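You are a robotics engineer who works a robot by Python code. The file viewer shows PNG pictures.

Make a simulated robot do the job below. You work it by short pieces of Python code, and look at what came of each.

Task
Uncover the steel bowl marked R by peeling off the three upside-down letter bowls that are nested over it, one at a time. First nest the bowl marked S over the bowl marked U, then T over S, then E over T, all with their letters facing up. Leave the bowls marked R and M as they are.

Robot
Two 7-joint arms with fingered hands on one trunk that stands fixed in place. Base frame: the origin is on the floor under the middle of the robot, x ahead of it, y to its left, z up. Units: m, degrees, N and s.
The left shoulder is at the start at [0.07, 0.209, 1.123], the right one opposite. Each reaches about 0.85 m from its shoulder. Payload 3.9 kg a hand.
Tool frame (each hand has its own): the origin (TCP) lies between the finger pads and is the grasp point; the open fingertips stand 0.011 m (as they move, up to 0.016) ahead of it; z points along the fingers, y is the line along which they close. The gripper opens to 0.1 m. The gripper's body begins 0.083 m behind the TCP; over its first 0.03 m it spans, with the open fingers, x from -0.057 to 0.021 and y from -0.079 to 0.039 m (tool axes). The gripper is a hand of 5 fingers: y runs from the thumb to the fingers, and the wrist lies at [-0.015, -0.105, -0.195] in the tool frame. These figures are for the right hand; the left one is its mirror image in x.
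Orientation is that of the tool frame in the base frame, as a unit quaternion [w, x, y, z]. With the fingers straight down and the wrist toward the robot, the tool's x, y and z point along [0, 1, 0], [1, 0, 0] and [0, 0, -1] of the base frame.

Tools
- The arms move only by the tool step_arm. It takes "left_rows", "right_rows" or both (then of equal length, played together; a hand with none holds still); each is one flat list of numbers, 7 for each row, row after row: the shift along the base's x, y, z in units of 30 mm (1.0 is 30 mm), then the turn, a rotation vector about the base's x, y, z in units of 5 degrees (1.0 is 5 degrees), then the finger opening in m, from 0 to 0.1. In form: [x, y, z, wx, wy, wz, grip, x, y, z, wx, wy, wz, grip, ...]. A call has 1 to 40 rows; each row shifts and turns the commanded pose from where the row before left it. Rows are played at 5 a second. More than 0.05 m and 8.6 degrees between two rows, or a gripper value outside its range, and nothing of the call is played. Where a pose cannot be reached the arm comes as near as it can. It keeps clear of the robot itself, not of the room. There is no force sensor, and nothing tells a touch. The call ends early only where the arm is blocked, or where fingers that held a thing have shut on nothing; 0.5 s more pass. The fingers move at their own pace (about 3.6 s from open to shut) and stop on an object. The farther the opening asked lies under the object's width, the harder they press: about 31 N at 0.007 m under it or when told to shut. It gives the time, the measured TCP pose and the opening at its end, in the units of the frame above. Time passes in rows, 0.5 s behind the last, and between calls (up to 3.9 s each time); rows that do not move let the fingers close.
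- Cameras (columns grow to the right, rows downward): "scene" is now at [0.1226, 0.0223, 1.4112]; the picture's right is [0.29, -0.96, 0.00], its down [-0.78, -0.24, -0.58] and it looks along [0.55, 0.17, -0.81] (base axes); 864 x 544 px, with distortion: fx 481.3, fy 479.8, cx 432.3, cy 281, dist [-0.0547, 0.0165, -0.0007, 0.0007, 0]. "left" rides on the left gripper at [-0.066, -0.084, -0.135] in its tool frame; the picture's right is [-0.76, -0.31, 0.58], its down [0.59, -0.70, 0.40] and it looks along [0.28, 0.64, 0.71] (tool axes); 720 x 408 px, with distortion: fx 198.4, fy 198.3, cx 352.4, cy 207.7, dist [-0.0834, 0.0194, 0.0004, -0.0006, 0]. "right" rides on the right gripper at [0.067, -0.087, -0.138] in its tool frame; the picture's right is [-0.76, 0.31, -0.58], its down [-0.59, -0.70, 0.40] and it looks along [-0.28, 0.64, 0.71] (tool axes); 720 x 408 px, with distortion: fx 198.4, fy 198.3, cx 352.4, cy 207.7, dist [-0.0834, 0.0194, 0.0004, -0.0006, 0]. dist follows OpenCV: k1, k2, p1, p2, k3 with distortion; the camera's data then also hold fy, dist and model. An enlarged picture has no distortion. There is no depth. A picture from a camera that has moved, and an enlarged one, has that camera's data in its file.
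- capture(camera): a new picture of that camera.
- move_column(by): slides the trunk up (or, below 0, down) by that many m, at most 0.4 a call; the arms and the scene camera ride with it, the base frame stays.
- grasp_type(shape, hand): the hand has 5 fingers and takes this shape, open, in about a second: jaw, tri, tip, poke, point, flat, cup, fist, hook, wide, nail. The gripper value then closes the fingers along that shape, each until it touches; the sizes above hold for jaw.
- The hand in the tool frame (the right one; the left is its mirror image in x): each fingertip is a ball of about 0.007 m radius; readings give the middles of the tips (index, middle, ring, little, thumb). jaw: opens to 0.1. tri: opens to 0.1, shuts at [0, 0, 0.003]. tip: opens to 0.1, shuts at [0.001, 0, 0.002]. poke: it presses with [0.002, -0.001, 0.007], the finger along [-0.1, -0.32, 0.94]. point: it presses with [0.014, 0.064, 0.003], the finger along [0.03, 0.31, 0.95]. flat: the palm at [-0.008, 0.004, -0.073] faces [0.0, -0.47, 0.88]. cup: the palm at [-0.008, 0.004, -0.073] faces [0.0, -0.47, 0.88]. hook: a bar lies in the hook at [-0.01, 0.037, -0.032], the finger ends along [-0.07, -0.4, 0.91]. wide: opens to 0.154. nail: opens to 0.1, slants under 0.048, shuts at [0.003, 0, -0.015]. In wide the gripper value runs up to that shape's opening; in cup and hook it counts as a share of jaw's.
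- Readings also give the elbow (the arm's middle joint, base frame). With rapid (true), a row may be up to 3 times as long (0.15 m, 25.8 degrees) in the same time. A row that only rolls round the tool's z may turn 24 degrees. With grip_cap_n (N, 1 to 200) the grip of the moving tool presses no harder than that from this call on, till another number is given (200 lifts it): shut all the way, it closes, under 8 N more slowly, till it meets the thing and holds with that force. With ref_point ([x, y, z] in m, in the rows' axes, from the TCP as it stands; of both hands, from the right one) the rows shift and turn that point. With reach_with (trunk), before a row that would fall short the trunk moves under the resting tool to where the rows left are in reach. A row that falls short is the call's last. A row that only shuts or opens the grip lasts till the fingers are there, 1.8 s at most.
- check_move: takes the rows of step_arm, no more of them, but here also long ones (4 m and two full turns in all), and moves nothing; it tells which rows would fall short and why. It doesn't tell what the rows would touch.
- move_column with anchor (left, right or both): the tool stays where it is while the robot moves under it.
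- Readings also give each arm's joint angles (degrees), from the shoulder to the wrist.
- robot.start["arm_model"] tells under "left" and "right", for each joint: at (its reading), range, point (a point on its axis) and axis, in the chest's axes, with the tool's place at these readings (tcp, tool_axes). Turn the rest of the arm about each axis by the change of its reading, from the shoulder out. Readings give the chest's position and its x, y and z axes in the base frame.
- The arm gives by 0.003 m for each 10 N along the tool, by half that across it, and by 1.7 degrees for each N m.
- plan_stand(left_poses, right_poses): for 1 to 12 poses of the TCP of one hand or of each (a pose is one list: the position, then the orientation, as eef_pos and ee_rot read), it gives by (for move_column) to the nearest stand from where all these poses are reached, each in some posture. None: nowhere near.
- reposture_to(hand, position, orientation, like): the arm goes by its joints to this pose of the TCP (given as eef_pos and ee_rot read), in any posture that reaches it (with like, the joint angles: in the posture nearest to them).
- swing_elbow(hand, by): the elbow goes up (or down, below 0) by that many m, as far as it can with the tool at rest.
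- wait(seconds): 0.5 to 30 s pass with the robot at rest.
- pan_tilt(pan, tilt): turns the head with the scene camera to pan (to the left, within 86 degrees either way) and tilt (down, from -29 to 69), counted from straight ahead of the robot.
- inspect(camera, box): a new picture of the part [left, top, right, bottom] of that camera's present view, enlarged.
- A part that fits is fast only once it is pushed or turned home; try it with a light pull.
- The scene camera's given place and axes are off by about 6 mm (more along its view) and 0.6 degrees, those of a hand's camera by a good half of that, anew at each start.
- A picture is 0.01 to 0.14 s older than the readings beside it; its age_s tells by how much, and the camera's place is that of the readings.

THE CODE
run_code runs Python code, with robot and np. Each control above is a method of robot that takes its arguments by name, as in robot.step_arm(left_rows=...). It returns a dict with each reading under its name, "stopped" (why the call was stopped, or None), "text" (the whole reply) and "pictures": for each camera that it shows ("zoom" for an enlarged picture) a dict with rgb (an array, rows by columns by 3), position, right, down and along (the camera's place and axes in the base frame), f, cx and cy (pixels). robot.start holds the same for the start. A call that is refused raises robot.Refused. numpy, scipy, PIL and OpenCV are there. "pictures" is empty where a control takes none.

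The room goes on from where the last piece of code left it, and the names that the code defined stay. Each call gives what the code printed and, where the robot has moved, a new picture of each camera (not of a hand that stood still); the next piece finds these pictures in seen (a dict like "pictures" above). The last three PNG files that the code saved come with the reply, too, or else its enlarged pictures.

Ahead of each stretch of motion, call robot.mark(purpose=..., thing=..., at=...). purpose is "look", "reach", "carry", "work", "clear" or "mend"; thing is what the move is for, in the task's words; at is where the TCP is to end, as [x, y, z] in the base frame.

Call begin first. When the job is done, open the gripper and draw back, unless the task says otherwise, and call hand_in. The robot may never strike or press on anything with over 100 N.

Request:
begin()

```text
The code runs in /workdir/runs/start0.
time_s: 0.0
left_eef_pos: [0.4293, 0.4177, 1.0521]
left_ee_rot: [0.0, 0.579, 0.815, 0.0]
left_opening: 0.1
left_shape: jaw
left_fingertips: [[-0.0056, 0.0553, 0.0001], [0.0111, 0.0576, 0.0038], [0.0275, 0.0586, 0.0], [0.043, 0.0538, -0.0203], [-0.0004, -0.0583, 0.0028]]
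left_joint angles: [165.2, -18.6, -48.0, 125.8, -124.6, 44.3, 100.4]
left_elbow: [0.1617, 0.1372, 1.3904]
right_eef_pos: [0.4929, 0.0002, 1.0425]
right_ee_rot: [0.001, 0.58, 0.815, 0.001]
right_opening: 0.0999
right_shape: jaw
right_fingertips: [[0.0054, 0.0547, 0.0001], [-0.0108, 0.0574, 0.0037], [-0.0281, 0.057, -0.0002], [-0.0435, 0.0526, -0.0213], [-0.0004, -0.0575, 0.0032]]
right_joint angles: [151.5, 24.8, 47.1, 116.1, 91.3, 48.4, -131.8]
right_elbow: [0.2181, -0.3117, 1.3548]
trunk travel left (down, up): [-0.765, 0.075]
chest position: [0.0011, 0.0009, 1.1237]
chest axes: [[1.0, 0.0, 0.0], [0.0, 1.0, 0.0], [0.0, 0.0, 1.0]]
head pan, tilt: [17.1, 54.6]
at 0 s; pictures: scene, right, left
```

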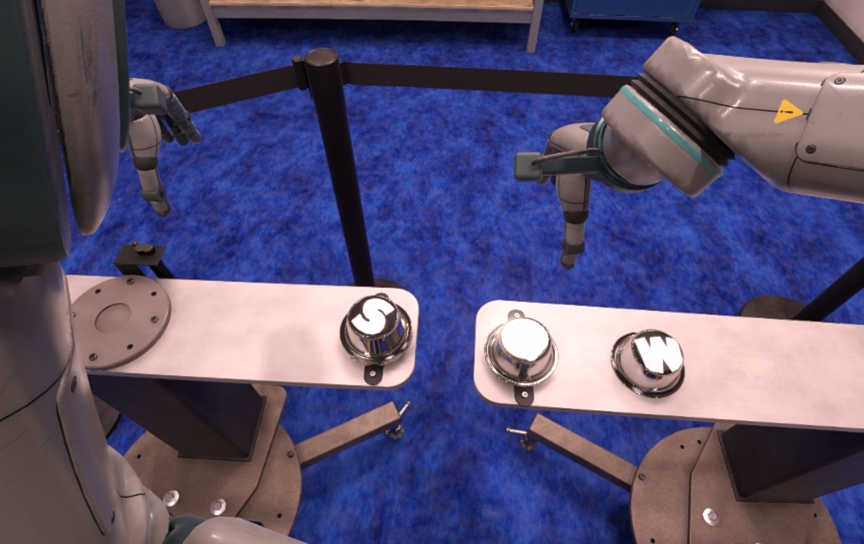

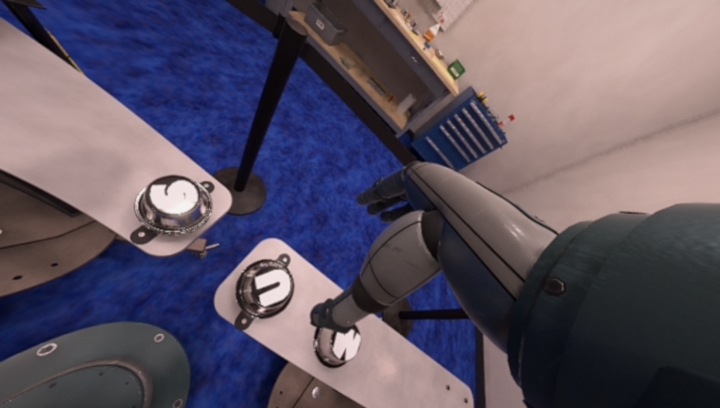

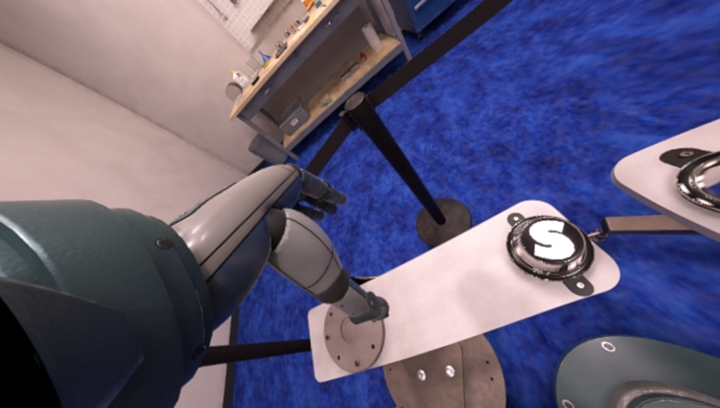

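```python
from PIL import Image
print(robot.start.keys())
for k,v in robot.start['pictures'].items():
    print(k,{a:b for a,b in v.items() if a!='rgb'})
print(robot.start['arm_model'])
z1=robot.inspect(camera='scene',box=[320,275,440,395])
z2=robot.inspect(camera='scene',box=[460,295,580,415])
z3=robot.inspect(camera='left',box=[490,190,620,310])
for z in (z1,z2,z3):
    print({a:b for a,b in z['pictures']['zoom'].items() if a!='rgb'}, z['pictures']['zoom']['rgb'].shape)
```

```text
dict_keys(['stopped', 'text', 'time_s', 'left_eef_pos', 'left_ee_rot', 'left_opening', 'left_shape', 'left_fingertips', 'left_joint angles', 'left_elbow', 'right_eef_pos', 'right_ee_rot', 'right_opening', 'right_shape', 'right_fingertips', 'right_joint angles', 'right_elbow', 'trunk travel left (down, up)', 'chest position', 'chest axes', 'head pan, tilt', 'pictures', 'arm_model'])
scene {'position': array([0.1226, 0.0223, 1.4112]), 'right': array([ 0.2936, -0.9559,  0.    ]), 'down': array([-0.779 , -0.2393, -0.5796]), 'along': array([ 0.554 ,  0.1702, -0.8149]), 'f': 481.3, 'cx': 432.3, 'cy': 281.0, 'fy': 479.8, 'dist': array([-0.0547,  0.0165, -0.0007,  0.0007,  0.    ]), 'model': 'radial', 'age_s': 0.041}
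right {'position': array([0.3906, 0.0362, 1.1804]), 'right': array([ 0.5383, -0.6146,  0.5766]), 'down': array([-0.4693, -0.7869, -0.4007]), 'along': array([ 0.7   , -0.0549, -0.7121]), 'f': 198.4, 'cx': 352.4, 'cy': 207.7, 'fy': 198.3, 'dist': array([-0.0834,  0.0194,  0.0004, -0.0006,  0.    ]), 'model': 'radial', 'age_s': 0.045}
left {'position': array([0.3712, 0.3279, 1.1885]), 'right': array([-0.0397, -0.8149, -0.5782]), 'down': array([-0.8577,  0.3247, -0.3987]), 'along': array([ 0.5127,  0.4801, -0.7119]), 'f': 198.4, 'cx': 352.4, 'cy': 207.7, 'fy': 198.3, 'dist': array([-0.0834,  0.0194,  0.0004, -0.0006,  0.    ]), 'model': 'radial', 'age_s': 0.052}
{'left': {'at': [165.15, -18.63, -47.96, 125.77, -124.62, 44.32, 100.43], 'range': [[-66.0, 170.0], [-23.0, 147.0], [-147.0, 147.0], [2.0, 144.0], [-164.0, 164.0], [-164.0, 164.0], [-172.0, 172.0]], 'point': [[0.07, 0.1395, 0.0], [0.07, 0.2087, 0.0], [0.091, 0.1811, 0.0792], [0.161, 0.1376, 0.2656], [0.2257, 0.2238, 0.236], [0.3248, 0.3974, 0.1241], [0.3561, 0.4083, 0.0802]], 'axis': [[0.0, -1.0, 0.0], [-0.9666, 0.0, 0.2562], [-0.2428, 0.3195, -0.916], [-0.6631, 0.6345, 0.3971], [-0.4325, -0.7578, 0.4885], [-0.9779, -0.1753, -0.1139], [-0.5688, -0.1989, 0.7981]], 'slides': [False, False, False, False, False, False, False], 'tcp': [0.4292, 0.418, -0.0707], 'tool_axes': [[-0.3296, 0.9441, 0.0004], [0.9441, 0.3296, 0.001], [0.0008, 0.0007, -1.0]]}, 'right': {'at': [151.54, 24.76, 47.07, 116.14, 91.34, 48.43, -131.82], 'range': [[-66.0, 170.0], [-23.0, 147.0], [-147.0, 147.0], [2.0, 144.0], [-164.0, 164.0], [-164.0, 164.0], [-172.0, 172.0]], 'point': [[0.07, -0.1395, 0.0], [0.07, -0.2088, 0.0], [0.1074, -0.2449, 0.069], [0.2168, -0.3097, 0.2284], [0.2896, -0.2279, 0.2057], [0.3991, -0.0489, 0.1138], [0.4304, -0.038, 0.07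]], 'axis': [[0.0, -1.0, 0.0], [0.8792, 0.0, -0.4765], [0.4327, -0.4188, 0.7984], [-0.5078, 0.6185, 0.5997], [0.4781, 0.7814, -0.4011], [-0.3916, 0.4752, -0.7879], [0.5693, 0.1992, -0.7976]], 'slides': [False, False, False, False, False, False, False], 'tcp': [0.4937, 0.0001, -0.0809], 'tool_axes': [[-0.3296, 0.9441, 0.0005], [0.9441, 0.3296, 0.0017], [0.0014, 0.001, -1.0]]}}
{'position': array([0.1226, 0.0223, 1.4112]), 'right': array([ 0.2936, -0.9559,  0.    ]), 'down': array([-0.779 , -0.2393, -0.5796]), 'along': array([ 0.554 ,  0.1702, -0.8149]), 'f': 2161.5, 'cx': 668.5, 'cy': 26.8, 'age_s': 0.041} (544, 864, 3)
{'position': array([0.1226, 0.0223, 1.4112]), 'right': array([ 0.2936, -0.9559,  0.    ]), 'down': array([-0.779 , -0.2393, -0.5796]), 'along': array([ 0.554 ,  0.1702, -0.8149]), 'f': 2152.2, 'cx': 36.9, 'cy': -63.0, 'age_s': 0.041} (544, 864, 3)
{'position': array([0.3712, 0.3279, 1.1885]), 'right': array([-0.0397, -0.8149, -0.5782]), 'down': array([-0.8577,  0.3247, -0.3987]), 'along': array([ 0.5127,  0.4801, -0.7119]), 'f': 620.0, 'cx': -324.7, 'cy': 61.3, 'age_s': 0.052} (411, 720, 3)
at 0 s; pictures: 002_zoom.png, 003_zoom.png, 004_zoom.png
```

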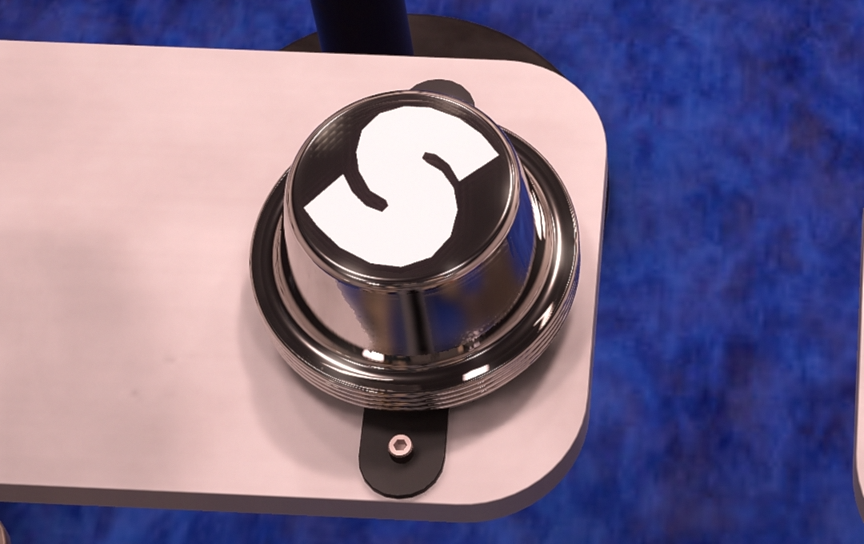

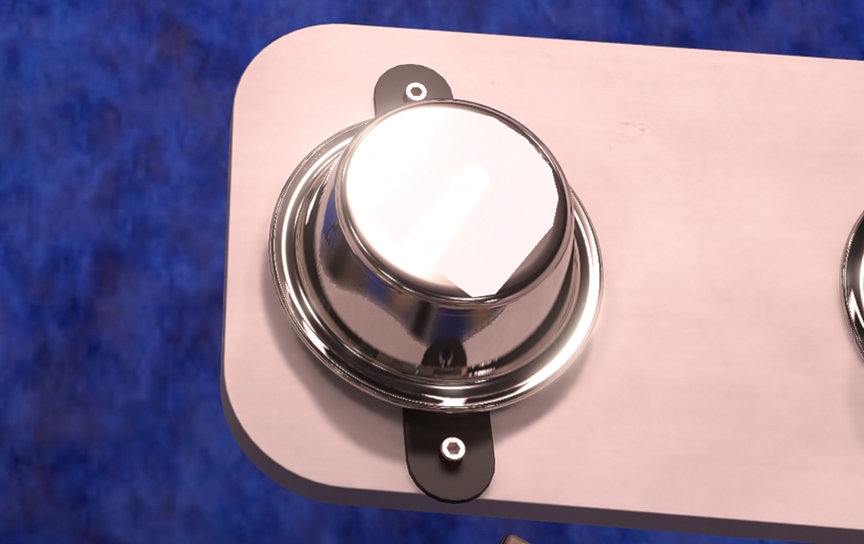

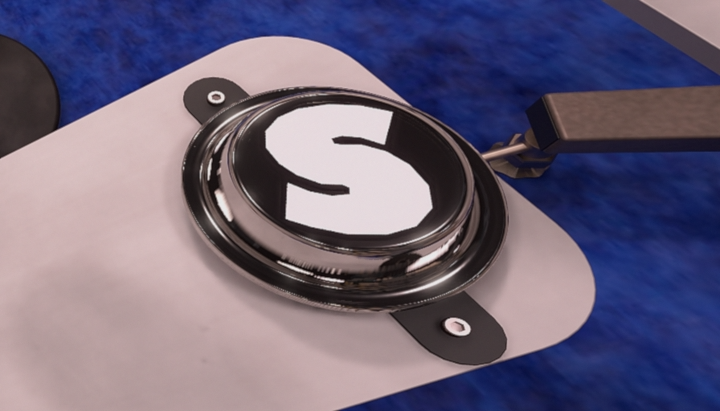

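```python
Z={'sS':z1['pictures']['zoom'],'sU':z2['pictures']['zoom'],'lS':z3['pictures']['zoom']}
Z['rS']=robot.inspect(camera='right',box=[120,160,230,260])['pictures']['zoom']
Z['rU']=robot.inspect(camera='right',box=[215,240,315,340])['pictures']['zoom']
Z['sM']=robot.inspect(camera='scene',box=[590,305,710,425])['pictures']['zoom']
for k in ('rS','rU','sM'):
    print({a:b for a,b in Z[k].items() if a!='rgb'}, Z[k]['rgb'].shape)
```

```text
{'position': array([0.3906, 0.0362, 1.1804]), 'right': array([ 0.5383, -0.6146,  0.5766]), 'down': array([-0.4693, -0.7869, -0.4007]), 'along': array([ 0.7   , -0.0549, -0.7121]), 'f': 746.7, 'cx': 1074.3, 'cy': 196.7, 'age_s': 0.045} (411, 720, 3)
{'position': array([0.3906, 0.0362, 1.1804]), 'right': array([ 0.5383, -0.6146,  0.5766]), 'down': array([-0.4693, -0.7869, -0.4007]), 'along': array([ 0.7   , -0.0549, -0.7121]), 'f': 748.8, 'cx': 707.9, 'cy': -122.5, 'age_s': 0.045} (411, 720, 3)
{'position': array([0.1226, 0.0223, 1.4112]), 'right': array([ 0.2936, -0.9559,  0.    ]), 'down': array([-0.779 , -0.2393, -0.5796]), 'along': array([ 0.554 ,  0.1702, -0.8149]), 'f': 2122.0, 'cx': -542.3, 'cy': -106.8, 'age_s': 0.041} (544, 864, 3)
at 0 s; pictures: 005_zoom.png, 006_zoom.png, 007_zoom.png
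```

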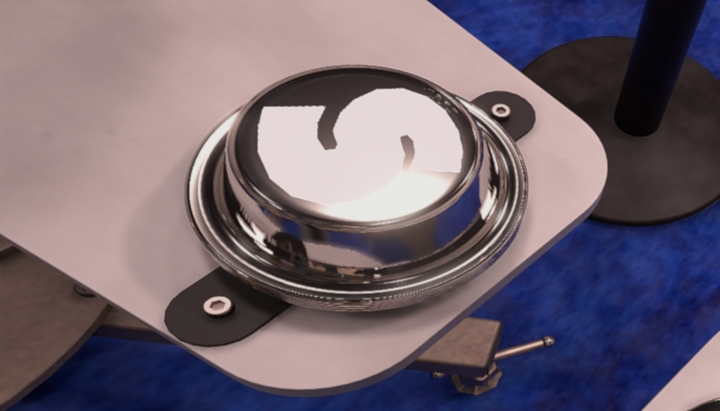

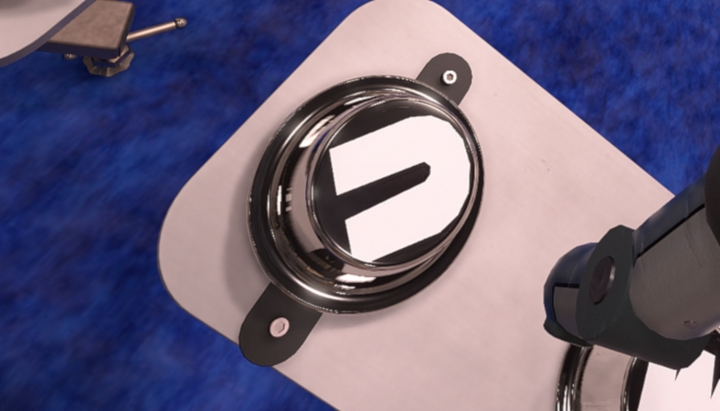

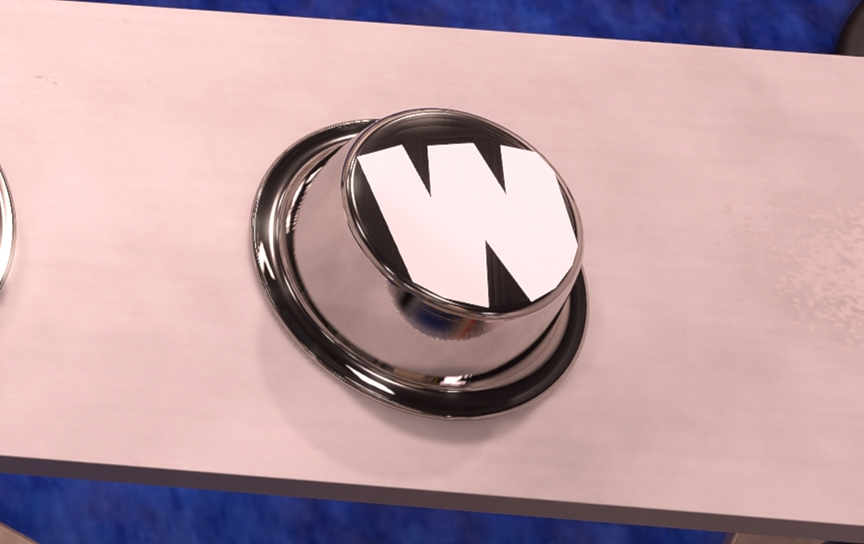

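```python
def ray(c,uv):
    d=c['right']*(uv[0]-c['cx'])/c['f']+c['down']*(uv[1]-c['cy'])/c.get('fy',c['f'])+c['along']
    return np.array(c['position']),d/np.linalg.norm(d)
def tri(obs):
    A=np.zeros((3,3));b=np.zeros(3);R=[]
    for c,uv in obs:
        p,d=ray(Z[c] if isinstance(c,str) else c,uv);M=np.eye(3)-np.outer(d,d);A+=M;b+=M@p;R.append((p,M))
    x=np.linalg.solve(A,b)
    return x.round(4),[round(float(np.linalg.norm(M@(x-p))),4) for p,M in R]
def proj(c,P):
    P=np.atleast_2d(P)-c['position']
    z=P@c['along'];x=P@c['right']/z;y=P@c['down']/z
    if 'dist' in c:
        k1,k2,p1,p2,k3=c['dist'];r2=x*x+y*y;s=1+k1*r2+k2*r2**2+k3*r2**3
        x,y=x*s+2*p1*x*y+p2*(r2+2*x*x),y*s+p1*(r2+2*y*y)+2*p2*x*y
    return np.c_[c['cx']+c['f']*x,c['cy']+c.get('fy',c['f'])*y]
def onz(c,uv,z):
    p,d=ray(c,uv);return p+d*(z-p[2])/d[2]
print('screw near S',tri([('sS',(399.5,445)),('lS',(457,326)),('rS',(217,305))]))
print('screw near S hands',tri([('lS',(457,326)),('rS',(217,305))]))
print('screw far S',tri([('lS',(215,97)),('rS',(501,110))]))
print('screw near U',tri([('sU',(453,448.5)),('rU',(280,326))]))
print('screw far U',tri([('sU',(416,91)),('rU',(449,77))]))
for s,l,r in [((304,208),(285,220),(261,108)),((343,175),(287,183),(324,107)),((498,154.5),(392,112),(461,171)),((459,180),(387,143),(410,167))]:
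    print(tri([('sS',s),('lS',l),('rS',r)]),tri([('lS',l),('rS',r)]))
```

```text
screw near S (array([0.3974, 0.2074, 0.7168]), [0.0031, 0.0022, 0.0033])
screw near S hands (array([0.3972, 0.2089, 0.72  ]), [0.0021, 0.0021])
screw far S (array([0.5333, 0.248 , 0.7188]), [0.0005, 0.0005])
screw near U (array([ 0.4308, -0.0281,  0.7206]), [0.0015, 0.0015])
screw far U (array([0.5672, 0.0113, 0.7185]), [0.0013, 0.0013])
(array([0.4457, 0.2554, 0.7755]), [0.0037, 0.002, 0.0031]) (array([0.445 , 0.2571, 0.7777]), [0.0016, 0.0016])
(array([0.4625, 0.2477, 0.775 ]), [0.0036, 0.0018, 0.003]) (array([0.4619, 0.2493, 0.7777]), [0.0014, 0.0014])
(array([0.4868, 0.1993, 0.7735]), [0.0031, 0.0012, 0.0026]) (array([0.486 , 0.2009, 0.7762]), [0.0009, 0.0009])
(array([0.4719, 0.2082, 0.7764]), [0.0034, 0.0016, 0.003]) (array([0.4713, 0.2098, 0.7797]), [0.0012, 0.0012])
at 0 s; pictures: none, as the robot has not moved
```

```python
import cv2
from scipy.optimize import least_squares
def fitc(c,pts,z):
    P=np.array([onz(c,p,z) for p in pts])[:,:2]
    r=least_squares(lambda q:np.linalg.norm(P-q[:2],axis=1)-q[2],[*P.mean(0),0.04])
    return r.x.round(4),np.abs(r.fun).max().round(4)
top={'sS':[(284,200),(300,143),(345,103),(400,90),(460,103),(505,140),(522,190),(505,243),(455,281),(400,290),(340,277),(300,245)],
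'rS':[(224,150),(250,100),(300,73),(360,65),(430,83),(475,125),(483,160),(455,205),(370,234),(290,222),(240,190)],
'sU':[(335,190),(355,135),(395,106),(440,99),(500,112),(550,150),(573,215),(550,275),(480,308),(410,295),(360,258)],
'rU':[(306,195),(325,140),(365,105),(410,95),(455,108),(480,160),(465,215),(420,255),(370,268),(325,248)]}
rim={'sS':[(250,255),(262,205),(285,172),(545,158),(570,195),(579,245),(265,315)],
'sU':[(269,245),(285,180),(320,142),(355,122),(580,200),(604,275),(585,345),(530,395),(460,412),(380,400),(320,360),(280,305)],
'rU':[(248,215),(262,150),(300,103),(370,75),(420,80),(255,255),(290,298),(340,314),(400,298),(450,258),(478,205)],
'rS':[(186,190),(200,145),(235,110),(465,98),(505,130),(527,185)]}
for z in (0.76,0.765,0.77,0.775,0.78):
    print(z,[ (k,fitc(Z[k],v,z)) for k,v in top.items()])
for z in (0.715,0.72,0.725,0.73):
    print(z,[ (k,fitc(Z[k],v,z)) for k,v in rim.items()])
a=robot.inspect(camera='scene',box=[340,330,420,380])['pictures']['zoom'];Z['sS2']=a
print({k:b for k,b in a.items() if k!='rgb'})
```

```text
0.76 [('sS', (array([0.4716, 0.2271, 0.0414]), np.float64(0.0016))), ('rS', (array([0.4653, 0.2344, 0.0427]), np.float64(0.0007))), ('sU', (array([ 0.5018, -0.0101,  0.0404]), np.float64(0.0003))), ('rU', (array([ 0.5006, -0.0074,  0.0411]), np.float64(0.002)))]
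0.765 [('sS', (array([0.469 , 0.2255, 0.0411]), np.float64(0.0016))), ('rS', (array([0.4644, 0.2321, 0.0421]), np.float64(0.0007))), ('sU', (array([ 0.4989, -0.0099,  0.0401]), np.float64(0.0003))), ('rU', (array([ 0.4993, -0.0069,  0.0407]), np.float64(0.002)))]
0.77 [('sS', (array([0.4663, 0.224 , 0.0408]), np.float64(0.0016))), ('rS', (array([0.4635, 0.2297, 0.0416]), np.float64(0.0007))), ('sU', (array([ 0.4959, -0.0096,  0.0398]), np.float64(0.0003))), ('rU', (array([ 0.498 , -0.0063,  0.0402]), np.float64(0.002)))]
0.775 [('sS', (array([0.4636, 0.2224, 0.0405]), np.float64(0.0016))), ('rS', (array([0.4626, 0.2273, 0.0411]), np.float64(0.0007))), ('sU', (array([ 0.493 , -0.0094,  0.0395]), np.float64(0.0003))), ('rU', (array([ 0.4967, -0.0058,  0.0397]), np.float64(0.0019)))]
0.78 [('sS', (array([0.4609, 0.2208, 0.0401]), np.float64(0.0016))), ('rS', (array([0.4617, 0.225 , 0.0406]), np.float64(0.0007))), ('sU', (array([ 0.4901, -0.0092,  0.0392]), np.float64(0.0003))), ('rU', (array([ 0.4954, -0.0053,  0.0392]), np.float64(0.0019)))]
0.715 [('sS', (array([0.4743, 0.2281, 0.0603]), np.float64(0.0005))), ('sU', (array([ 0.5037, -0.0101,  0.06  ]), np.float64(0.0006))), ('rU', (array([ 0.5002, -0.0064,  0.0601]), np.float64(0.0011))), ('rS', (array([0.4674, 0.2372, 0.0616]), np.float64(0.0002)))]
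0.72 [('sS', (array([0.4718, 0.2267, 0.0598]), np.float64(0.0005))), ('sU', (array([ 0.501 , -0.0098,  0.0596]), np.float64(0.0006))), ('rU', (array([ 0.499 , -0.006 ,  0.0594]), np.float64(0.0011))), ('rS', (array([0.4666, 0.235 , 0.061 ]), np.float64(0.0002)))]
0.725 [('sS', (array([0.4693, 0.2252, 0.0594]), np.float64(0.0004))), ('sU', (array([ 0.4983, -0.0096,  0.0592]), np.float64(0.0006))), ('rU', (array([ 0.4979, -0.0055,  0.0588]), np.float64(0.001))), ('rS', (array([0.4657, 0.2329, 0.0603]), np.float64(0.0002)))]
0.73 [('sS', (array([0.4667, 0.2237, 0.059 ]), np.float64(0.0004))), ('sU', (array([ 0.4955, -0.0094,  0.0587]), np.float64(0.0006))), ('rU', (array([ 0.4967, -0.005 ,  0.0581]), np.float64(0.001))), ('rS', (array([0.4649, 0.2307, 0.0596]), np.float64(0.0002)))]
{'position': array([0.1226, 0.0223, 1.4112]), 'right': array([ 0.2936, -0.9559,  0.    ]), 'down': array([-0.779 , -0.2393, -0.5796]), 'along': array([ 0.554 ,  0.1702, -0.8149]), 'f': 5169.9, 'cx': 996.2, 'cy': -528.3, 'age_s': 0.041}
at 0 s; pictures: 008_zoom.png
```

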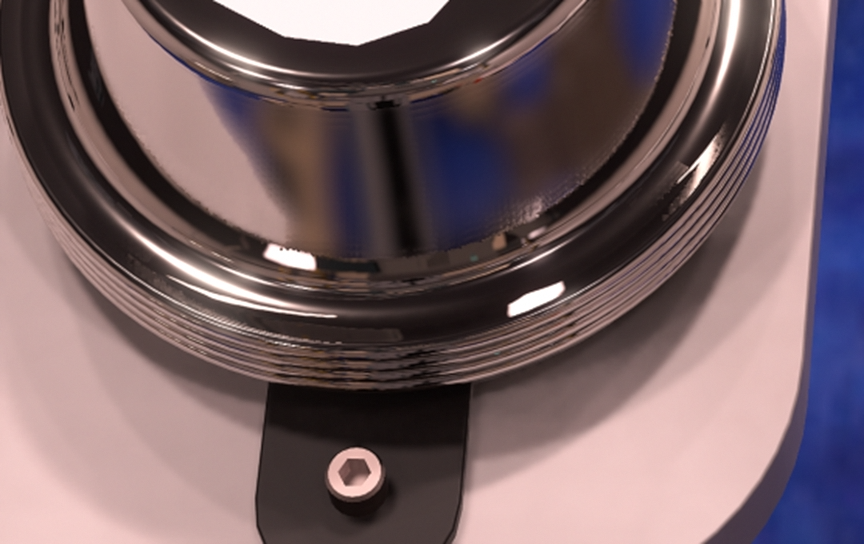

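```python
from scipy.spatial.transform import Rotation as Rot
def Rq(q): return Rot.from_quat([q[1],q[2],q[3],q[0]])
def qR(R):
    q=R.as_quat();return [float(q[3]),float(q[0]),float(q[1]),float(q[2])]
def Rdown(yaw):
    a=np.radians(yaw);y=np.array([np.cos(a),np.sin(a),0]);z=np.array([0,0,-1.]);x=np.cross(y,z)
    return Rot.from_matrix(np.c_[x,y,z])
def rows_from(p0,R0,poses):
    out=[]
    for p,R,g in poses:
        out+=list((np.array(p)-p0)/0.03)+list(np.degrees((R*R0.inv()).as_rotvec())/5)+[g]
        p0=np.array(p);R0=R
    return [float(v) for v in out]
p0=np.array(robot.start['right_eef_pos']);R0=Rq(robot.start['right_ee_rot'])
for yaw in (19.3,45,60,75,90):
    R=Rdown(yaw)
    ps=[([0.464,0.228,0.84],R,0.1),([0.464,0.228,0.745],R,0.1),([0.464,0.228,0.84],R,0.1),([0.499,-0.007,0.84],R,0.1),([0.499,-0.007,0.745],R,0.1)]
    r=robot.check_move(right_rows=rows_from(p0,R0,ps))
    print(yaw,r['text'])
P=robot.start['pictures']
def und(c,uv):
    K=np.array([[c['f'],0,c['cx']],[0,c['fy'],c['cy']],[0,0,1]])
    return cv2.undistortPoints(np.array([[uv]],float),K,c['dist'],P=K)[0,0]
print('post top',tri([(P[k],und(P[k],uv)) for k,uv in (('scene',(322,58)),('left',(357,100)),('right',(297,22)))]))
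```

```text
19.3 every row is in reach
right fingertips at the last pose, as now bent (base frame): [[0.55, 0.017, 0.745], [0.557, 0.002, 0.741], [0.563, -0.015, 0.745], [0.564, -0.03, 0.766], [0.445, -0.026, 0.742]]
45 every row is in reach
right fingertips at the last pose, as now bent (base frame): [[0.534, 0.036, 0.745], [0.548, 0.026, 0.741], [0.56, 0.014, 0.745], [0.568, 0.0, 0.766], [0.459, -0.048, 0.742]]
60 right hand would fall short: row 4 (row 4: joint 7 at its end (1 is at the shoulder); short by 0.015 m and 0.0 degrees; another posture of the arm reaches the last pose; with reach_with the robot looks for a place from which the rows are in reach)
right fingertips at the last pose, as now bent (base frame): [[0.522, 0.044, 0.745], [0.538, 0.037, 0.741], [0.553, 0.028, 0.745], [0.564, 0.017, 0.766], [0.471, -0.057, 0.742]]
75 right hand would fall short: row 1, 2, 3, 4, 5 (row 1: joint 7 at its end (1 is at the shoulder); short by 0.032 m and 6.0 degrees; another posture of the arm reaches the last pose; with reach_with the robot looks for a place from which the rows are in reach)
right fingertips at the last pose, as now bent (base frame): [[0.508, 0.048, 0.745], [0.525, 0.045, 0.741], [0.542, 0.041, 0.745], [0.555, 0.033, 0.766], [0.485, -0.063, 0.742]]
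90 right hand would fall short: row 1, 2, 3, 4, 5 (row 1: joint 7 at its end (1 is at the shoulder); short by 0.105 m and 25.0 degrees; another posture of the arm reaches the last pose; with reach_with the robot looks for a place from which the rows are in reach)
right fingertips at the last pose, as now bent (base frame): [[0.494, 0.048, 0.745], [0.511, 0.05, 0.741], [0.528, 0.05, 0.745], [0.543, 0.046, 0.766], [0.5, -0.065, 0.742]]
post top (array([0.8539, 0.4601, 0.9496]), [0.0055, 0.007, 0.0092])
at 0 s; pictures: scene
```

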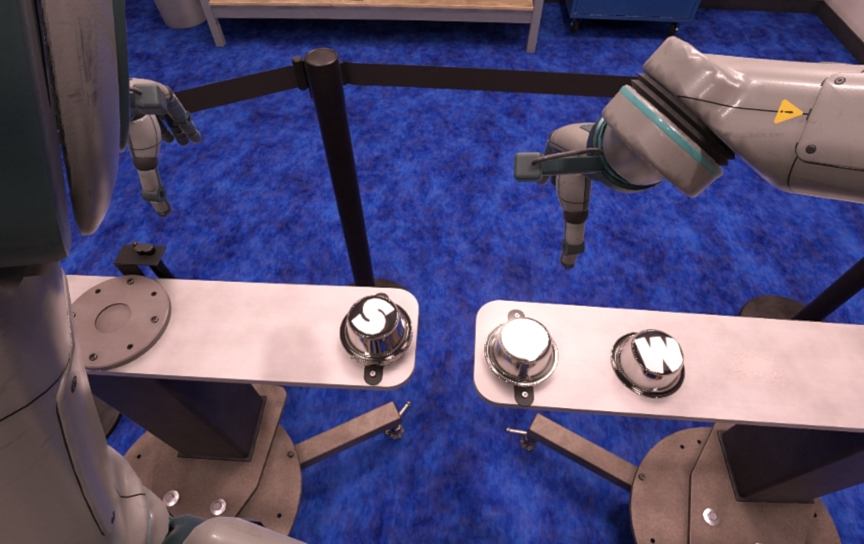

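```python
YAW=30;RG=Rdown(YAW)
cmd={'p':p0.copy(),'R':R0}
def show(r):
    print({k:r[k] for k in ('stopped','time_s','right_eef_pos','right_ee_rot','right_opening','right_fingertips','right_joint angles','chest position') if k in r})
def ease(n):
    t=np.arange(1,n+1)/n;return (1-np.cos(np.pi*t))/2
def play(poses,**kw):
    r=robot.step_arm(right_rows=rows_from(cmd['p'],cmd['R'],poses),**kw)
    cmd['p']=np.array(poses[-1][0],float);cmd['R']=poses[-1][1]
    if r['stopped']:
        print(r['text']);cmd['p']=np.array(r['right_eef_pos']);cmd['R']=Rq(r['right_ee_rot'])
    show(r);return r
def line(p,R,g,n,pa=None,Ra=None):
    pa=cmd['p'] if pa is None else np.array(pa);Ra=cmd['R'] if Ra is None else Ra
    rv=(R*Ra.inv()).as_rotvec()
    return [(pa+(np.array(p)-pa)*s,Rot.from_rotvec(rv*s)*Ra,g) for s in ease(n)]
A=np.array([0.464,0.228]);B=np.array([0.499,-0.007])
robot.mark(purpose='reach',thing='bowl marked S',at=[0.463,0.230,0.758])
r=robot.grasp_type(shape='tri',hand='right');show(r)
r=play(line([0.463,0.230,0.825],RG,0.1,14))
```

```text
{'stopped': None, 'time_s': 0.9, 'right_eef_pos': [0.4928, 0.0002, 1.0425], 'right_ee_rot': [0.001, 0.58, 0.815, 0.001], 'right_opening': 0.0997, 'right_fingertips': [[0.009, 0.0554, 0.0], [-0.0087, 0.0572, 0.0045], [-0.0235, -0.0152, -0.0352], [-0.0338, -0.014, -0.043], [-0.0004, -0.0575, 0.0032]], 'right_joint angles': [151.6, 24.8, 47.1, 116.2, 91.3, 48.4, -131.8], 'chest position': [0.0011, 0.0009, 1.1237]}
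{'stopped': None, 'time_s': 4.2, 'right_eef_pos': [0.4631, 0.2307, 0.8249], 'right_ee_rot': [-0.002, 0.5, 0.866, 0.002], 'right_opening': 0.0997, 'right_fingertips': [[0.009, 0.0554, 0.0], [-0.0087, 0.0572, 0.0045], [-0.0241, -0.0167, -0.041], [-0.0333, -0.0163, -0.0486], [-0.0004, -0.0575, 0.0032]], 'right_joint angles': [112.1, -14.9, 54.3, 87.0, 58.3, 47.3, -102.6], 'chest position': [0.0012, 0.0007, 1.1235]}
at 4 s; pictures: scene, right
```

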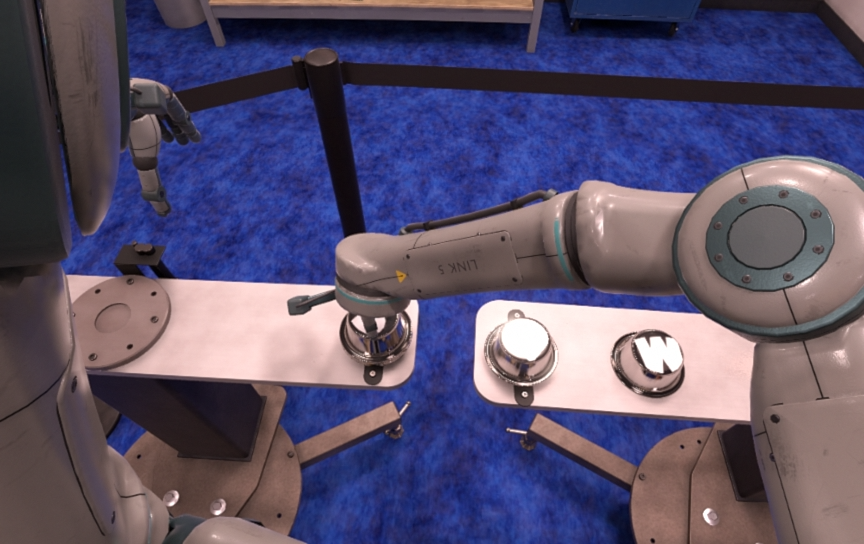

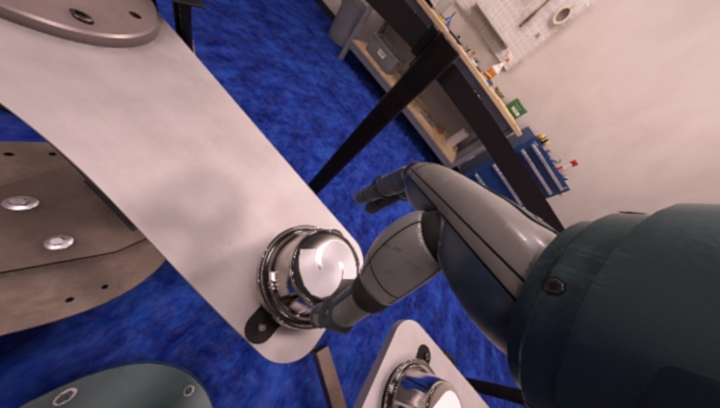

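```python
Z['rS2']=robot.inspect(camera='right',box=[235,170,435,350])['pictures']['zoom']
cl=robot.capture(camera='left')['pictures']['left']
Image.fromarray(cl['rgb']).save('l.png')
Image.fromarray(Z['rS2']['rgb']).save('r.png')
uv=proj(cl,[0.463,0.23,0.85])[0];print(uv)
Z['l2']=robot.inspect(camera='left',box=[int(uv[0]-90),int(uv[1]-70),int(uv[0]+90),int(uv[1]+90)])['pictures']['zoom']
Image.fromarray(Z['l2']['rgb']).save('l2.png')
```

```text
[559.01357089 226.44167803]
at 4 s; pictures: l.png, r.png, l2.png
```

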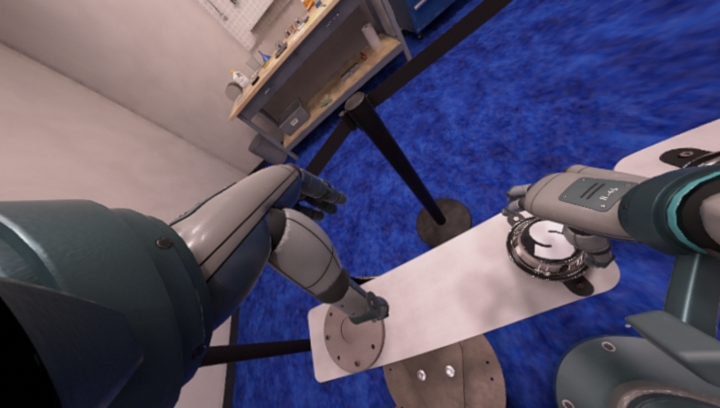

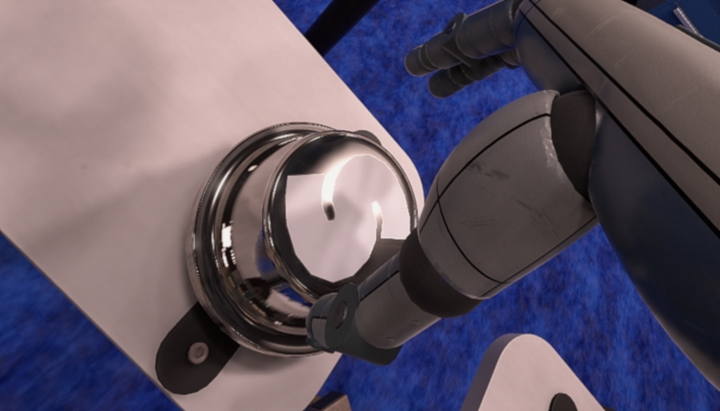

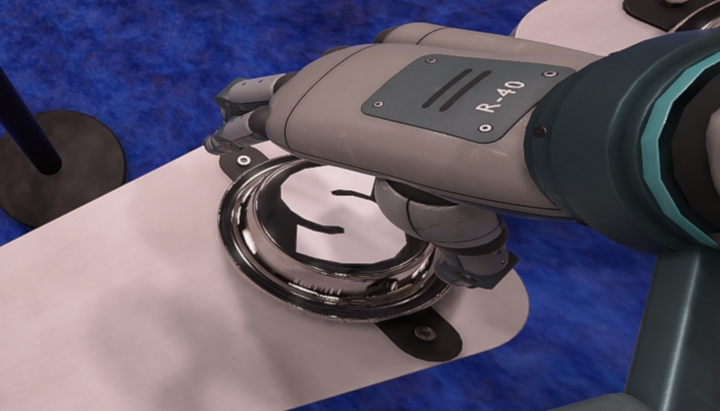

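```python
def circ(c,r,z,n=90):
    t=np.linspace(0,2*np.pi,n);return np.c_[c[0]+r*np.cos(t),c[1]+r*np.sin(t),np.full(n,z)]
def over(c,curves,name,s=2):
    im=cv2.resize(np.ascontiguousarray(c['rgb']),None,fx=s,fy=s,interpolation=cv2.INTER_CUBIC)
    for C in curves:
        for u in proj(c,C):
            if np.abs(u).max()<5000: cv2.circle(im,(int((u[0]+.5)*s),int((u[1]+.5)*s)),1 if len(C)>8 else 3,(0,255,0),-1)
    Image.fromarray(im).save(name)
def tips(r): return np.array(r['right_eef_pos'])+Rq(r['right_ee_rot']).apply(r['right_fingertips'])
Z['rS3']=robot.inspect(camera='right',box=[245,180,400,345])['pictures']['zoom']
over(Z['rS3'],[circ(A,0.04,0.775),circ(A,0.0595,0.729),tips(r)],'o.png')
print(tri([('rS',(217,305)),('rS2',(198,353))]),tri([('rS',(217,305)),('rS2',(198,353)),('lS',(457,326))]))
print(tri([('rS',(261,108)),('rS2',(287,175))]),tri([('rS',(261,108)),('rS2',(287,175)),('lS',(285,220))]))
print(tri([('rS',(324,107)),('rS2',(325,174))]),tri([('rS',(324,107)),('rS2',(325,174)),('lS',(287,183))]))
```

```text
(array([0.3935, 0.2047, 0.7293]), [0.0016, 0.0016]) (array([0.3957, 0.2068, 0.7226]), [0.0011, 0.0045, 0.0045])
(array([0.4417, 0.2521, 0.785 ]), [0.0009, 0.0009]) (array([0.4446, 0.2551, 0.7785]), [0.0018, 0.0033, 0.0029])
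(array([0.4581, 0.2441, 0.7853]), [0.0012, 0.0012]) (array([0.4613, 0.247 , 0.779 ]), [0.0017, 0.0037, 0.0031])
at 4 s; pictures: o.png
```

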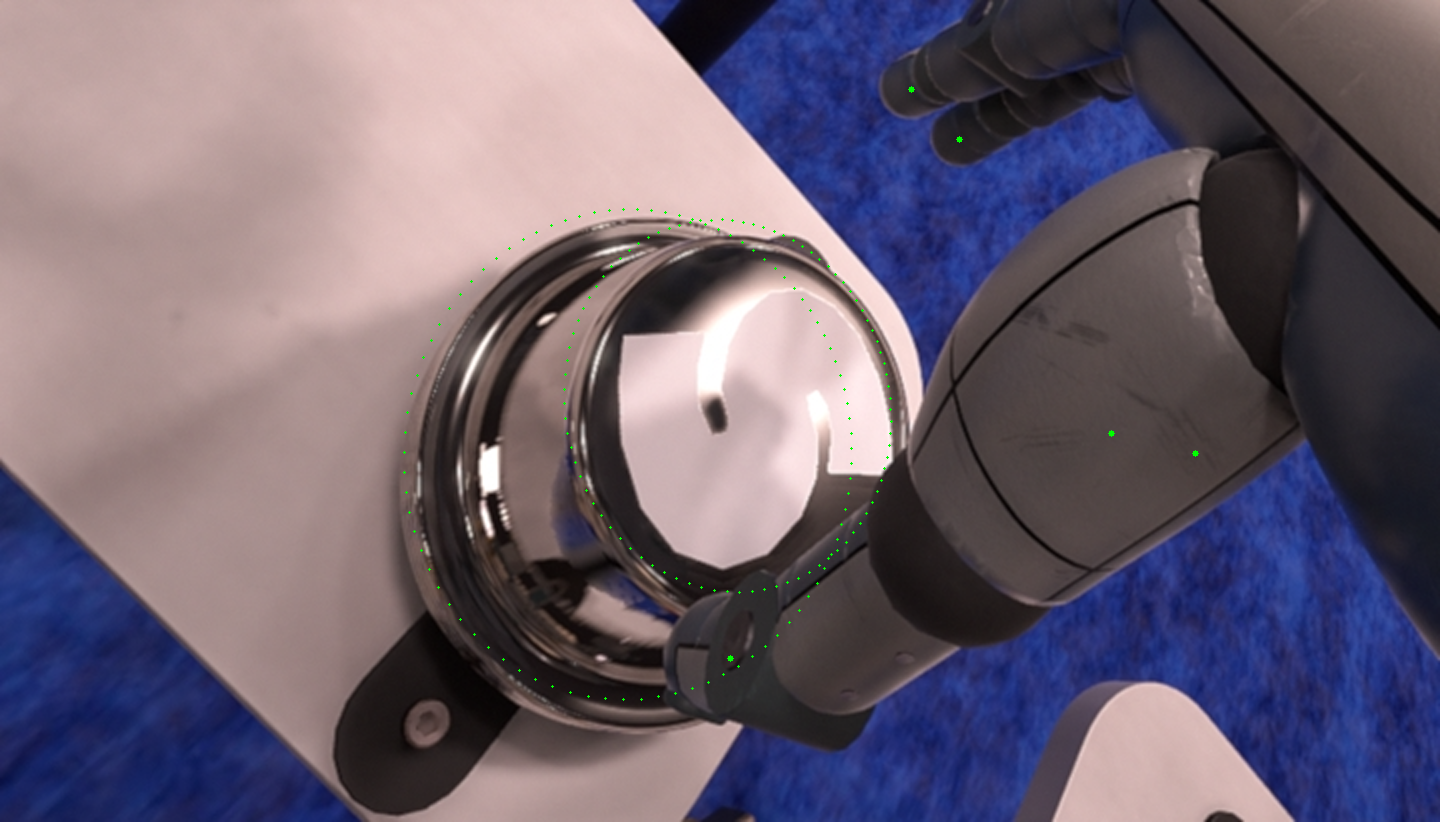

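```python
Z['rU2']=robot.inspect(camera='right',box=[365,315,485,408])['pictures']['zoom']
Z['rP']=robot.inspect(camera='right',box=[0,0,180,70])['pictures']['zoom']
Z['sP']=robot.inspect(camera='scene',box=[60,265,190,375])['pictures']['zoom']
```

```text
at 4 s; pictures: 022_zoom.png, 023_zoom.png, 024_zoom.png
```

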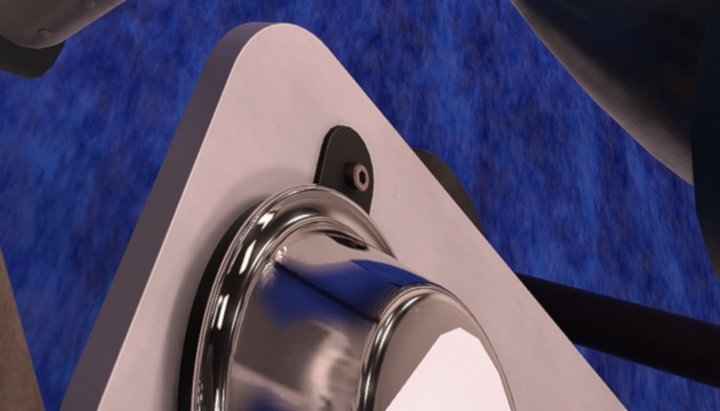

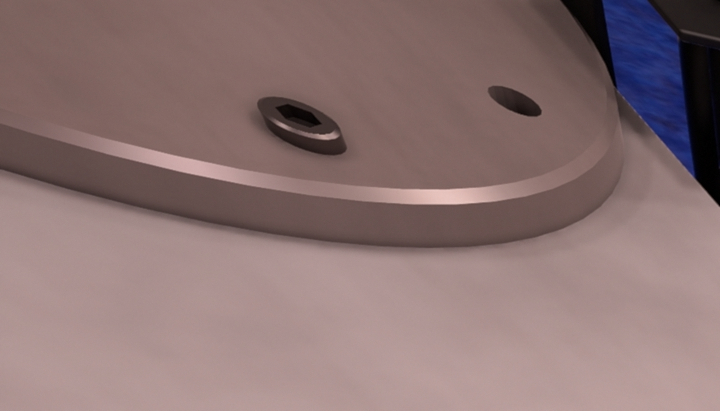

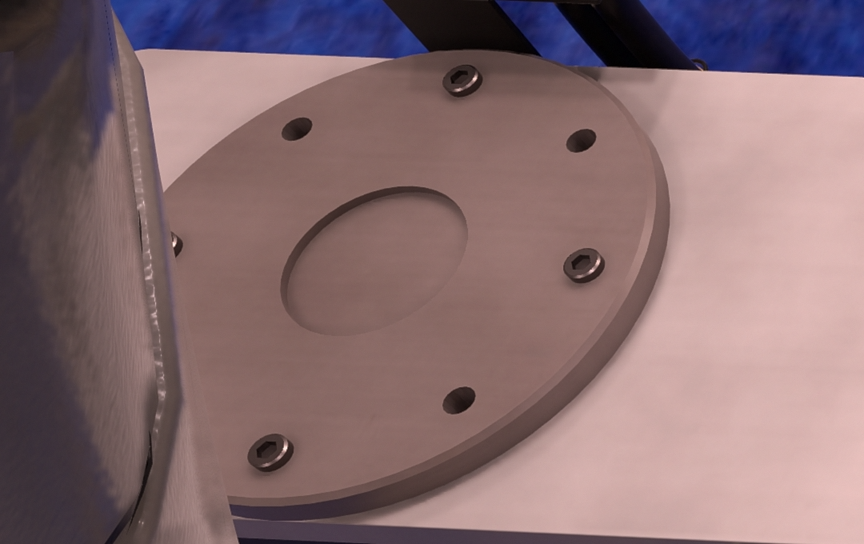

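```python
Z['lU']=robot.inspect(camera='left',box=[640,125,720,215])['pictures']['zoom']
Z['lP']=robot.inspect(camera='left',box=[310,295,400,380])['pictures']['zoom']
Z['sS3']=robot.inspect(camera='scene',box=[320,275,440,395])['pictures']['zoom']
```

```text
at 4 s; pictures: 025_zoom.png, 026_zoom.png, 027_zoom.png
```

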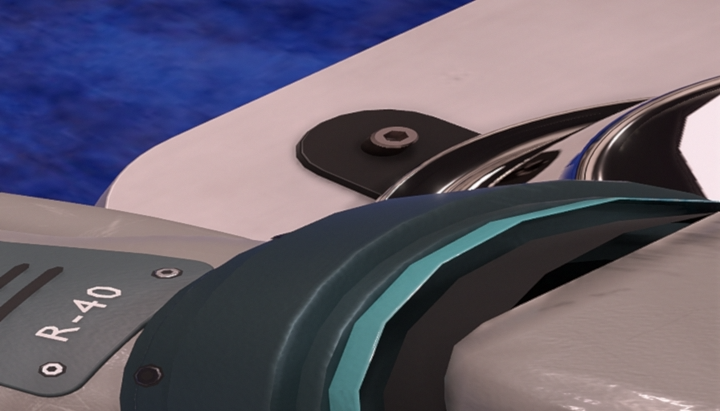

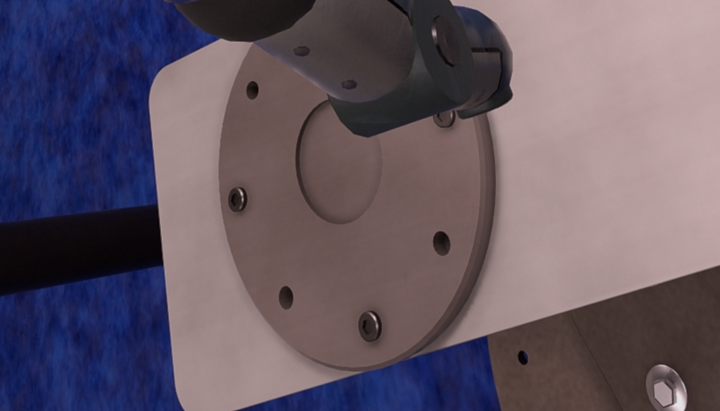

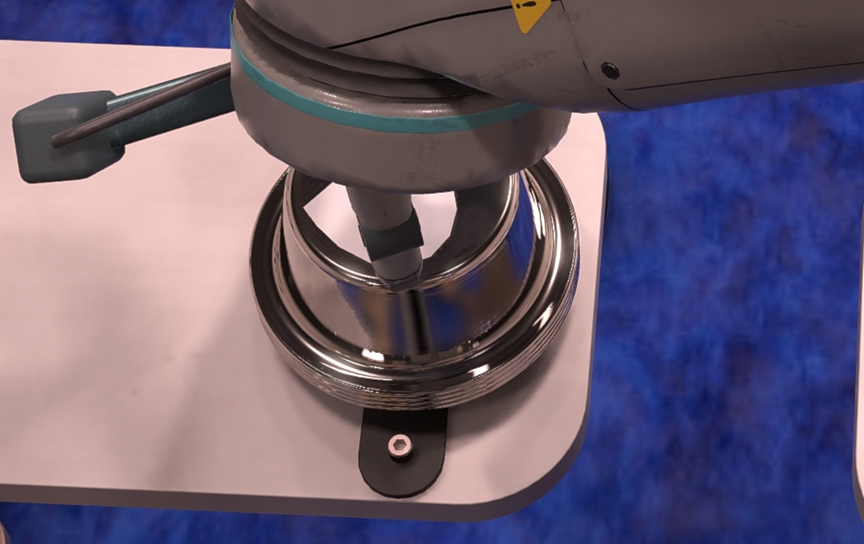

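```python
OBS={'nS':[('sS',(399.5,445)),('lS',(457,326)),('rS',(217,305)),('rS3',(214,359.5))],
'fS':[('lS',(215,97)),('rS',(501,110)),('l2',(244,160))],
'nU':[('sU',(453,448.5)),('rU',(280,326))],
'fU':[('sU',(416,91)),('rU',(449,77)),('rU2',(361,177)),('lU',(394,136.5))],
'a':[('sS',(304,208)),('lS',(285,220)),('rS',(261,108)),('rS3',(311,167.5))],
'b':[('sS',(343,175)),('lS',(287,183)),('rS',(324,107))],
'c':[('sS',(498,154.5)),('lS',(392,112)),('rS',(461,171))],
'd':[('sS',(459,180)),('lS',(387,143)),('rS',(410,167)),('rS3',(413.5,235.5))],
'p1':[('sP',(582,263.5)),('rP',(298,115)),('lP',(443,112))],
'p2':[('sP',(581,140)),('rP',(515,101))],
'p3':[('sP',(459,400)),('lP',(441.5,243))],
'p4':[('sP',(267,451)),('lP',(368,326))],
'p5':[('sP',(296.5,129)),('lP',(252,89.5))]}
T=tips(r)
FIX=[(T[0],'rS3',(454,43)),(T[1],'rS3',(479,68)),(T[4],'sS3',(401,268))]
def adj(c,e):
    M=np.c_[c['right'],c['down'],c['along']];M2=M@Rot.from_rotvec(e[3:]).as_matrix()
    d=dict(c);d['position']=c['position']+M@e[:3];d['right'],d['down'],d['along']=M2.T;return d
names=list(OBS)
top['rS3']=[(u/2-.5,v/2-.5) for u,v in [(568,430),(590,335),(640,265),(725,237),(800,252),(870,315),(905,400),(590,520),(640,580)]]
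def res(x):
    E={'s':x[0:6],'l':x[6:12],'r':x[12:18]};out=[]
    out+=list(E['s'][:3]/[0.0035,0.0035,0.006])+list(E['s'][3:]/np.radians(0.4))
    for k in 'lr': out+=list(E[k][:3]/[0.002,0.002,0.0035])+list(E[k][3:]/np.radians(0.25))
    C={k:adj(v,E[k[0]]) for k,v in Z.items()}
    for i,n in enumerate(names):
        X=x[18+3*i:21+3*i]
        for k,uv in OBS[n]: out+=list((proj(C[k],X)[0]-uv)/(1.5 if k not in('rP','lU','rU2') else 4))
    for X,k,uv in FIX: out+=list((proj(C[k],X)[0]-uv)/(1.5 if k[0]=='r' else 4))
    zs=[x[20+3*i] for i in range(4)];out+=[(zs[0]-zs[1])/0.0003,(zs[2]-zs[3])/0.0003]
    zs=[x[20+3*i] for i in range(4,8)];out+=list((np.array(zs)-np.mean(zs))/0.0005)
    return np.array(out)
x0=np.r_[np.zeros(18),np.concatenate([tri(OBS[n])[0] for n in names])]
s=least_squares(res,x0,loss='soft_l1',x_scale=0.003)
cov=np.linalg.inv(s.jac.T@s.jac);sd=np.sqrt(np.diag(cov))
E={'s':s.x[0:6],'l':s.x[6:12],'r':s.x[12:18]}
for k in E: print(k,(E[k][:3]*1000).round(1),np.degrees(E[k][3:]).round(2))
for i,n in enumerate(names): print(n,s.x[18+3*i:21+3*i].round(4),(sd[18+3*i:21+3*i]*1000).round(1))
print(np.abs(s.fun).max(),np.sqrt((s.fun**2).mean()))
for z in (0.765,0.768,0.771,0.774,0.777,0.78):
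    print(z,[ (k,fitc(adj(Z[k],E[k[0]]),v,z)[0].tolist()) for k,v in top.items()])
for z in (0.72,0.725,0.73,0.735):
    print(z,[ (k,fitc(adj(Z[k],E[k[0]]),v,z)[0].tolist()) for k,v in rim.items()])
```

```text
s [-0.9 -1.1 -0.6] [ 0.06 -0.07 -0.06]
l [ 0.6 -0.3 -8.7] [-0.01  0.11 -0.04]
r [1.6 0.1 2.9] [-0.08 -0.31 -0.25]
nS [0.3946 0.2037 0.727 ] [2.2 0.8 3. ]
fS [0.5289 0.2422 0.7269] [2.6 0.9 3. ]
nU [ 0.4304 -0.0273  0.7262] [2.3 1.2 3. ]
fU [0.5642 0.0121 0.7262] [2.7 1.2 3. ]
a [0.4424 0.2509 0.7842] [2.3 0.8 2.8]
b [0.4588 0.2434 0.7841] [2.4 0.8 2.8]
c [0.4823 0.1956 0.7841] [2.4 0.8 2.8]
d [0.4682 0.2045 0.7845] [2.4 0.8 2.8]
p1 [0.3728 0.5856 0.7353] [2.3 2.9 3.3]
p2 [0.4178 0.6212 0.731 ] [2.6 3.8 3.6]
p3 [0.3167 0.5932 0.7337] [2.4 3.2 4. ]
p4 [0.2821 0.6384 0.7362] [2.4 3.6 4.1]
p5 [0.3906 0.7184 0.7342] [2.7 5.8 5.4]
2.487914304199758 0.4844403315708511
0.765 [('sS', [0.4703, 0.228, 0.0412]), ('rS', [0.4638, 0.2297, 0.0419]), ('sU', [0.5006, -0.008, 0.0402]), ('rU', [0.4996, -0.008, 0.0405]), ('rS3', [0.4708, 0.2205, 0.0434])]
0.768 [('sS', [0.4687, 0.2271, 0.041]), ('rS', [0.4633, 0.2283, 0.0416]), ('sU', [0.4989, -0.0078, 0.04]), ('rU', [0.4989, -0.0077, 0.0402]), ('rS3', [0.4691, 0.2208, 0.0427])]
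0.771 [('sS', [0.4671, 0.2261, 0.0408]), ('rS', [0.4628, 0.2269, 0.0413]), ('sU', [0.4971, -0.0077, 0.0399]), ('rU', [0.4981, -0.0074, 0.0399]), ('rS3', [0.4674, 0.2212, 0.042])]
0.774 [('sS', [0.4655, 0.2252, 0.0406]), ('rS', [0.4623, 0.2255, 0.041]), ('sU', [0.4954, -0.0075, 0.0397]), ('rU', [0.4973, -0.0071, 0.0396]), ('rS3', [0.4656, 0.2216, 0.0414])]
0.777 [('sS', [0.4639, 0.2242, 0.0405]), ('rS', [0.4618, 0.2241, 0.0407]), ('sU', [0.4936, -0.0074, 0.0395]), ('rU', [0.4966, -0.0067, 0.0393]), ('rS3', [0.4639, 0.222, 0.0407])]
0.78 [('sS', [0.4623, 0.2233, 0.0403]), ('rS', [0.4613, 0.2227, 0.0404]), ('sU', [0.4919, -0.0072, 0.0393]), ('rU', [0.4958, -0.0064, 0.039]), ('rS3', [0.4622, 0.2224, 0.04])]
0.72 [('sS', [0.4732, 0.2291, 0.06]), ('sU', [0.5027, -0.0078, 0.0597]), ('rU', [0.4992, -0.0072, 0.0592]), ('rS', [0.4657, 0.2326, 0.0608])]
0.725 [('sS', [0.4706, 0.2277, 0.0595]), ('sU', [0.5, -0.0076, 0.0593]), ('rU', [0.498, -0.0067, 0.0585]), ('rS', [0.4649, 0.2305, 0.0601])]
0.73 [('sS', [0.4681, 0.2262, 0.0591]), ('sU', [0.4973, -0.0074, 0.0589]), ('rU', [0.4969, -0.0063, 0.0579]), ('rS', [0.4641, 0.2283, 0.0594])]
0.735 [('sS', [0.4656, 0.2247, 0.0587]), ('sU', [0.4945, -0.0072, 0.0584]), ('rU', [0.4957, -0.0058, 0.0573]), ('rS', [0.4633, 0.2262, 0.0588])]
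at 4 s; pictures: none, as the robot has not moved
```

```python
A=np.array([0.462,0.223]);B=np.array([0.4975,-0.0076])
robot.mark(purpose='reach',thing='bowl marked S',at=[0.462,0.223,0.770])
pa=cmd['p'].copy();n=6
ps=[]
for s_ in ease(n):
    xy=pa[:2]+(A-pa[:2])*min(1,s_/0.55)
    ps.append((np.r_[xy,pa[2]+(0.770-pa[2])*s_],RG,0.1))
r=play(ps)
def rz(box=[265,150,455,360]):
    return adj(robot.inspect(camera='right',box=box)['pictures']['zoom'],E['r'])
c=rz()
over(c,[circ(A,0.04,0.780),circ(A,0.0585,0.738),tips(r)],'o.png')
```

```text
{'stopped': None, 'time_s': 5.8, 'right_eef_pos': [0.4621, 0.2223, 0.7697], 'right_ee_rot': [-0.002, 0.5, 0.866, 0.002], 'right_opening': 0.0997, 'right_fingertips': [[0.009, 0.0554, 0.0], [-0.0087, 0.0572, 0.0045], [-0.0241, -0.0167, -0.041], [-0.0333, -0.0163, -0.0486], [-0.0004, -0.0575, 0.0032]], 'right_joint angles': [103.4, -15.0, 51.5, 84.6, 48.4, 47.4, -98.2], 'chest position': [0.001, 0.001, 1.1232]}
at 6 s; pictures: scene, right, o.png
```

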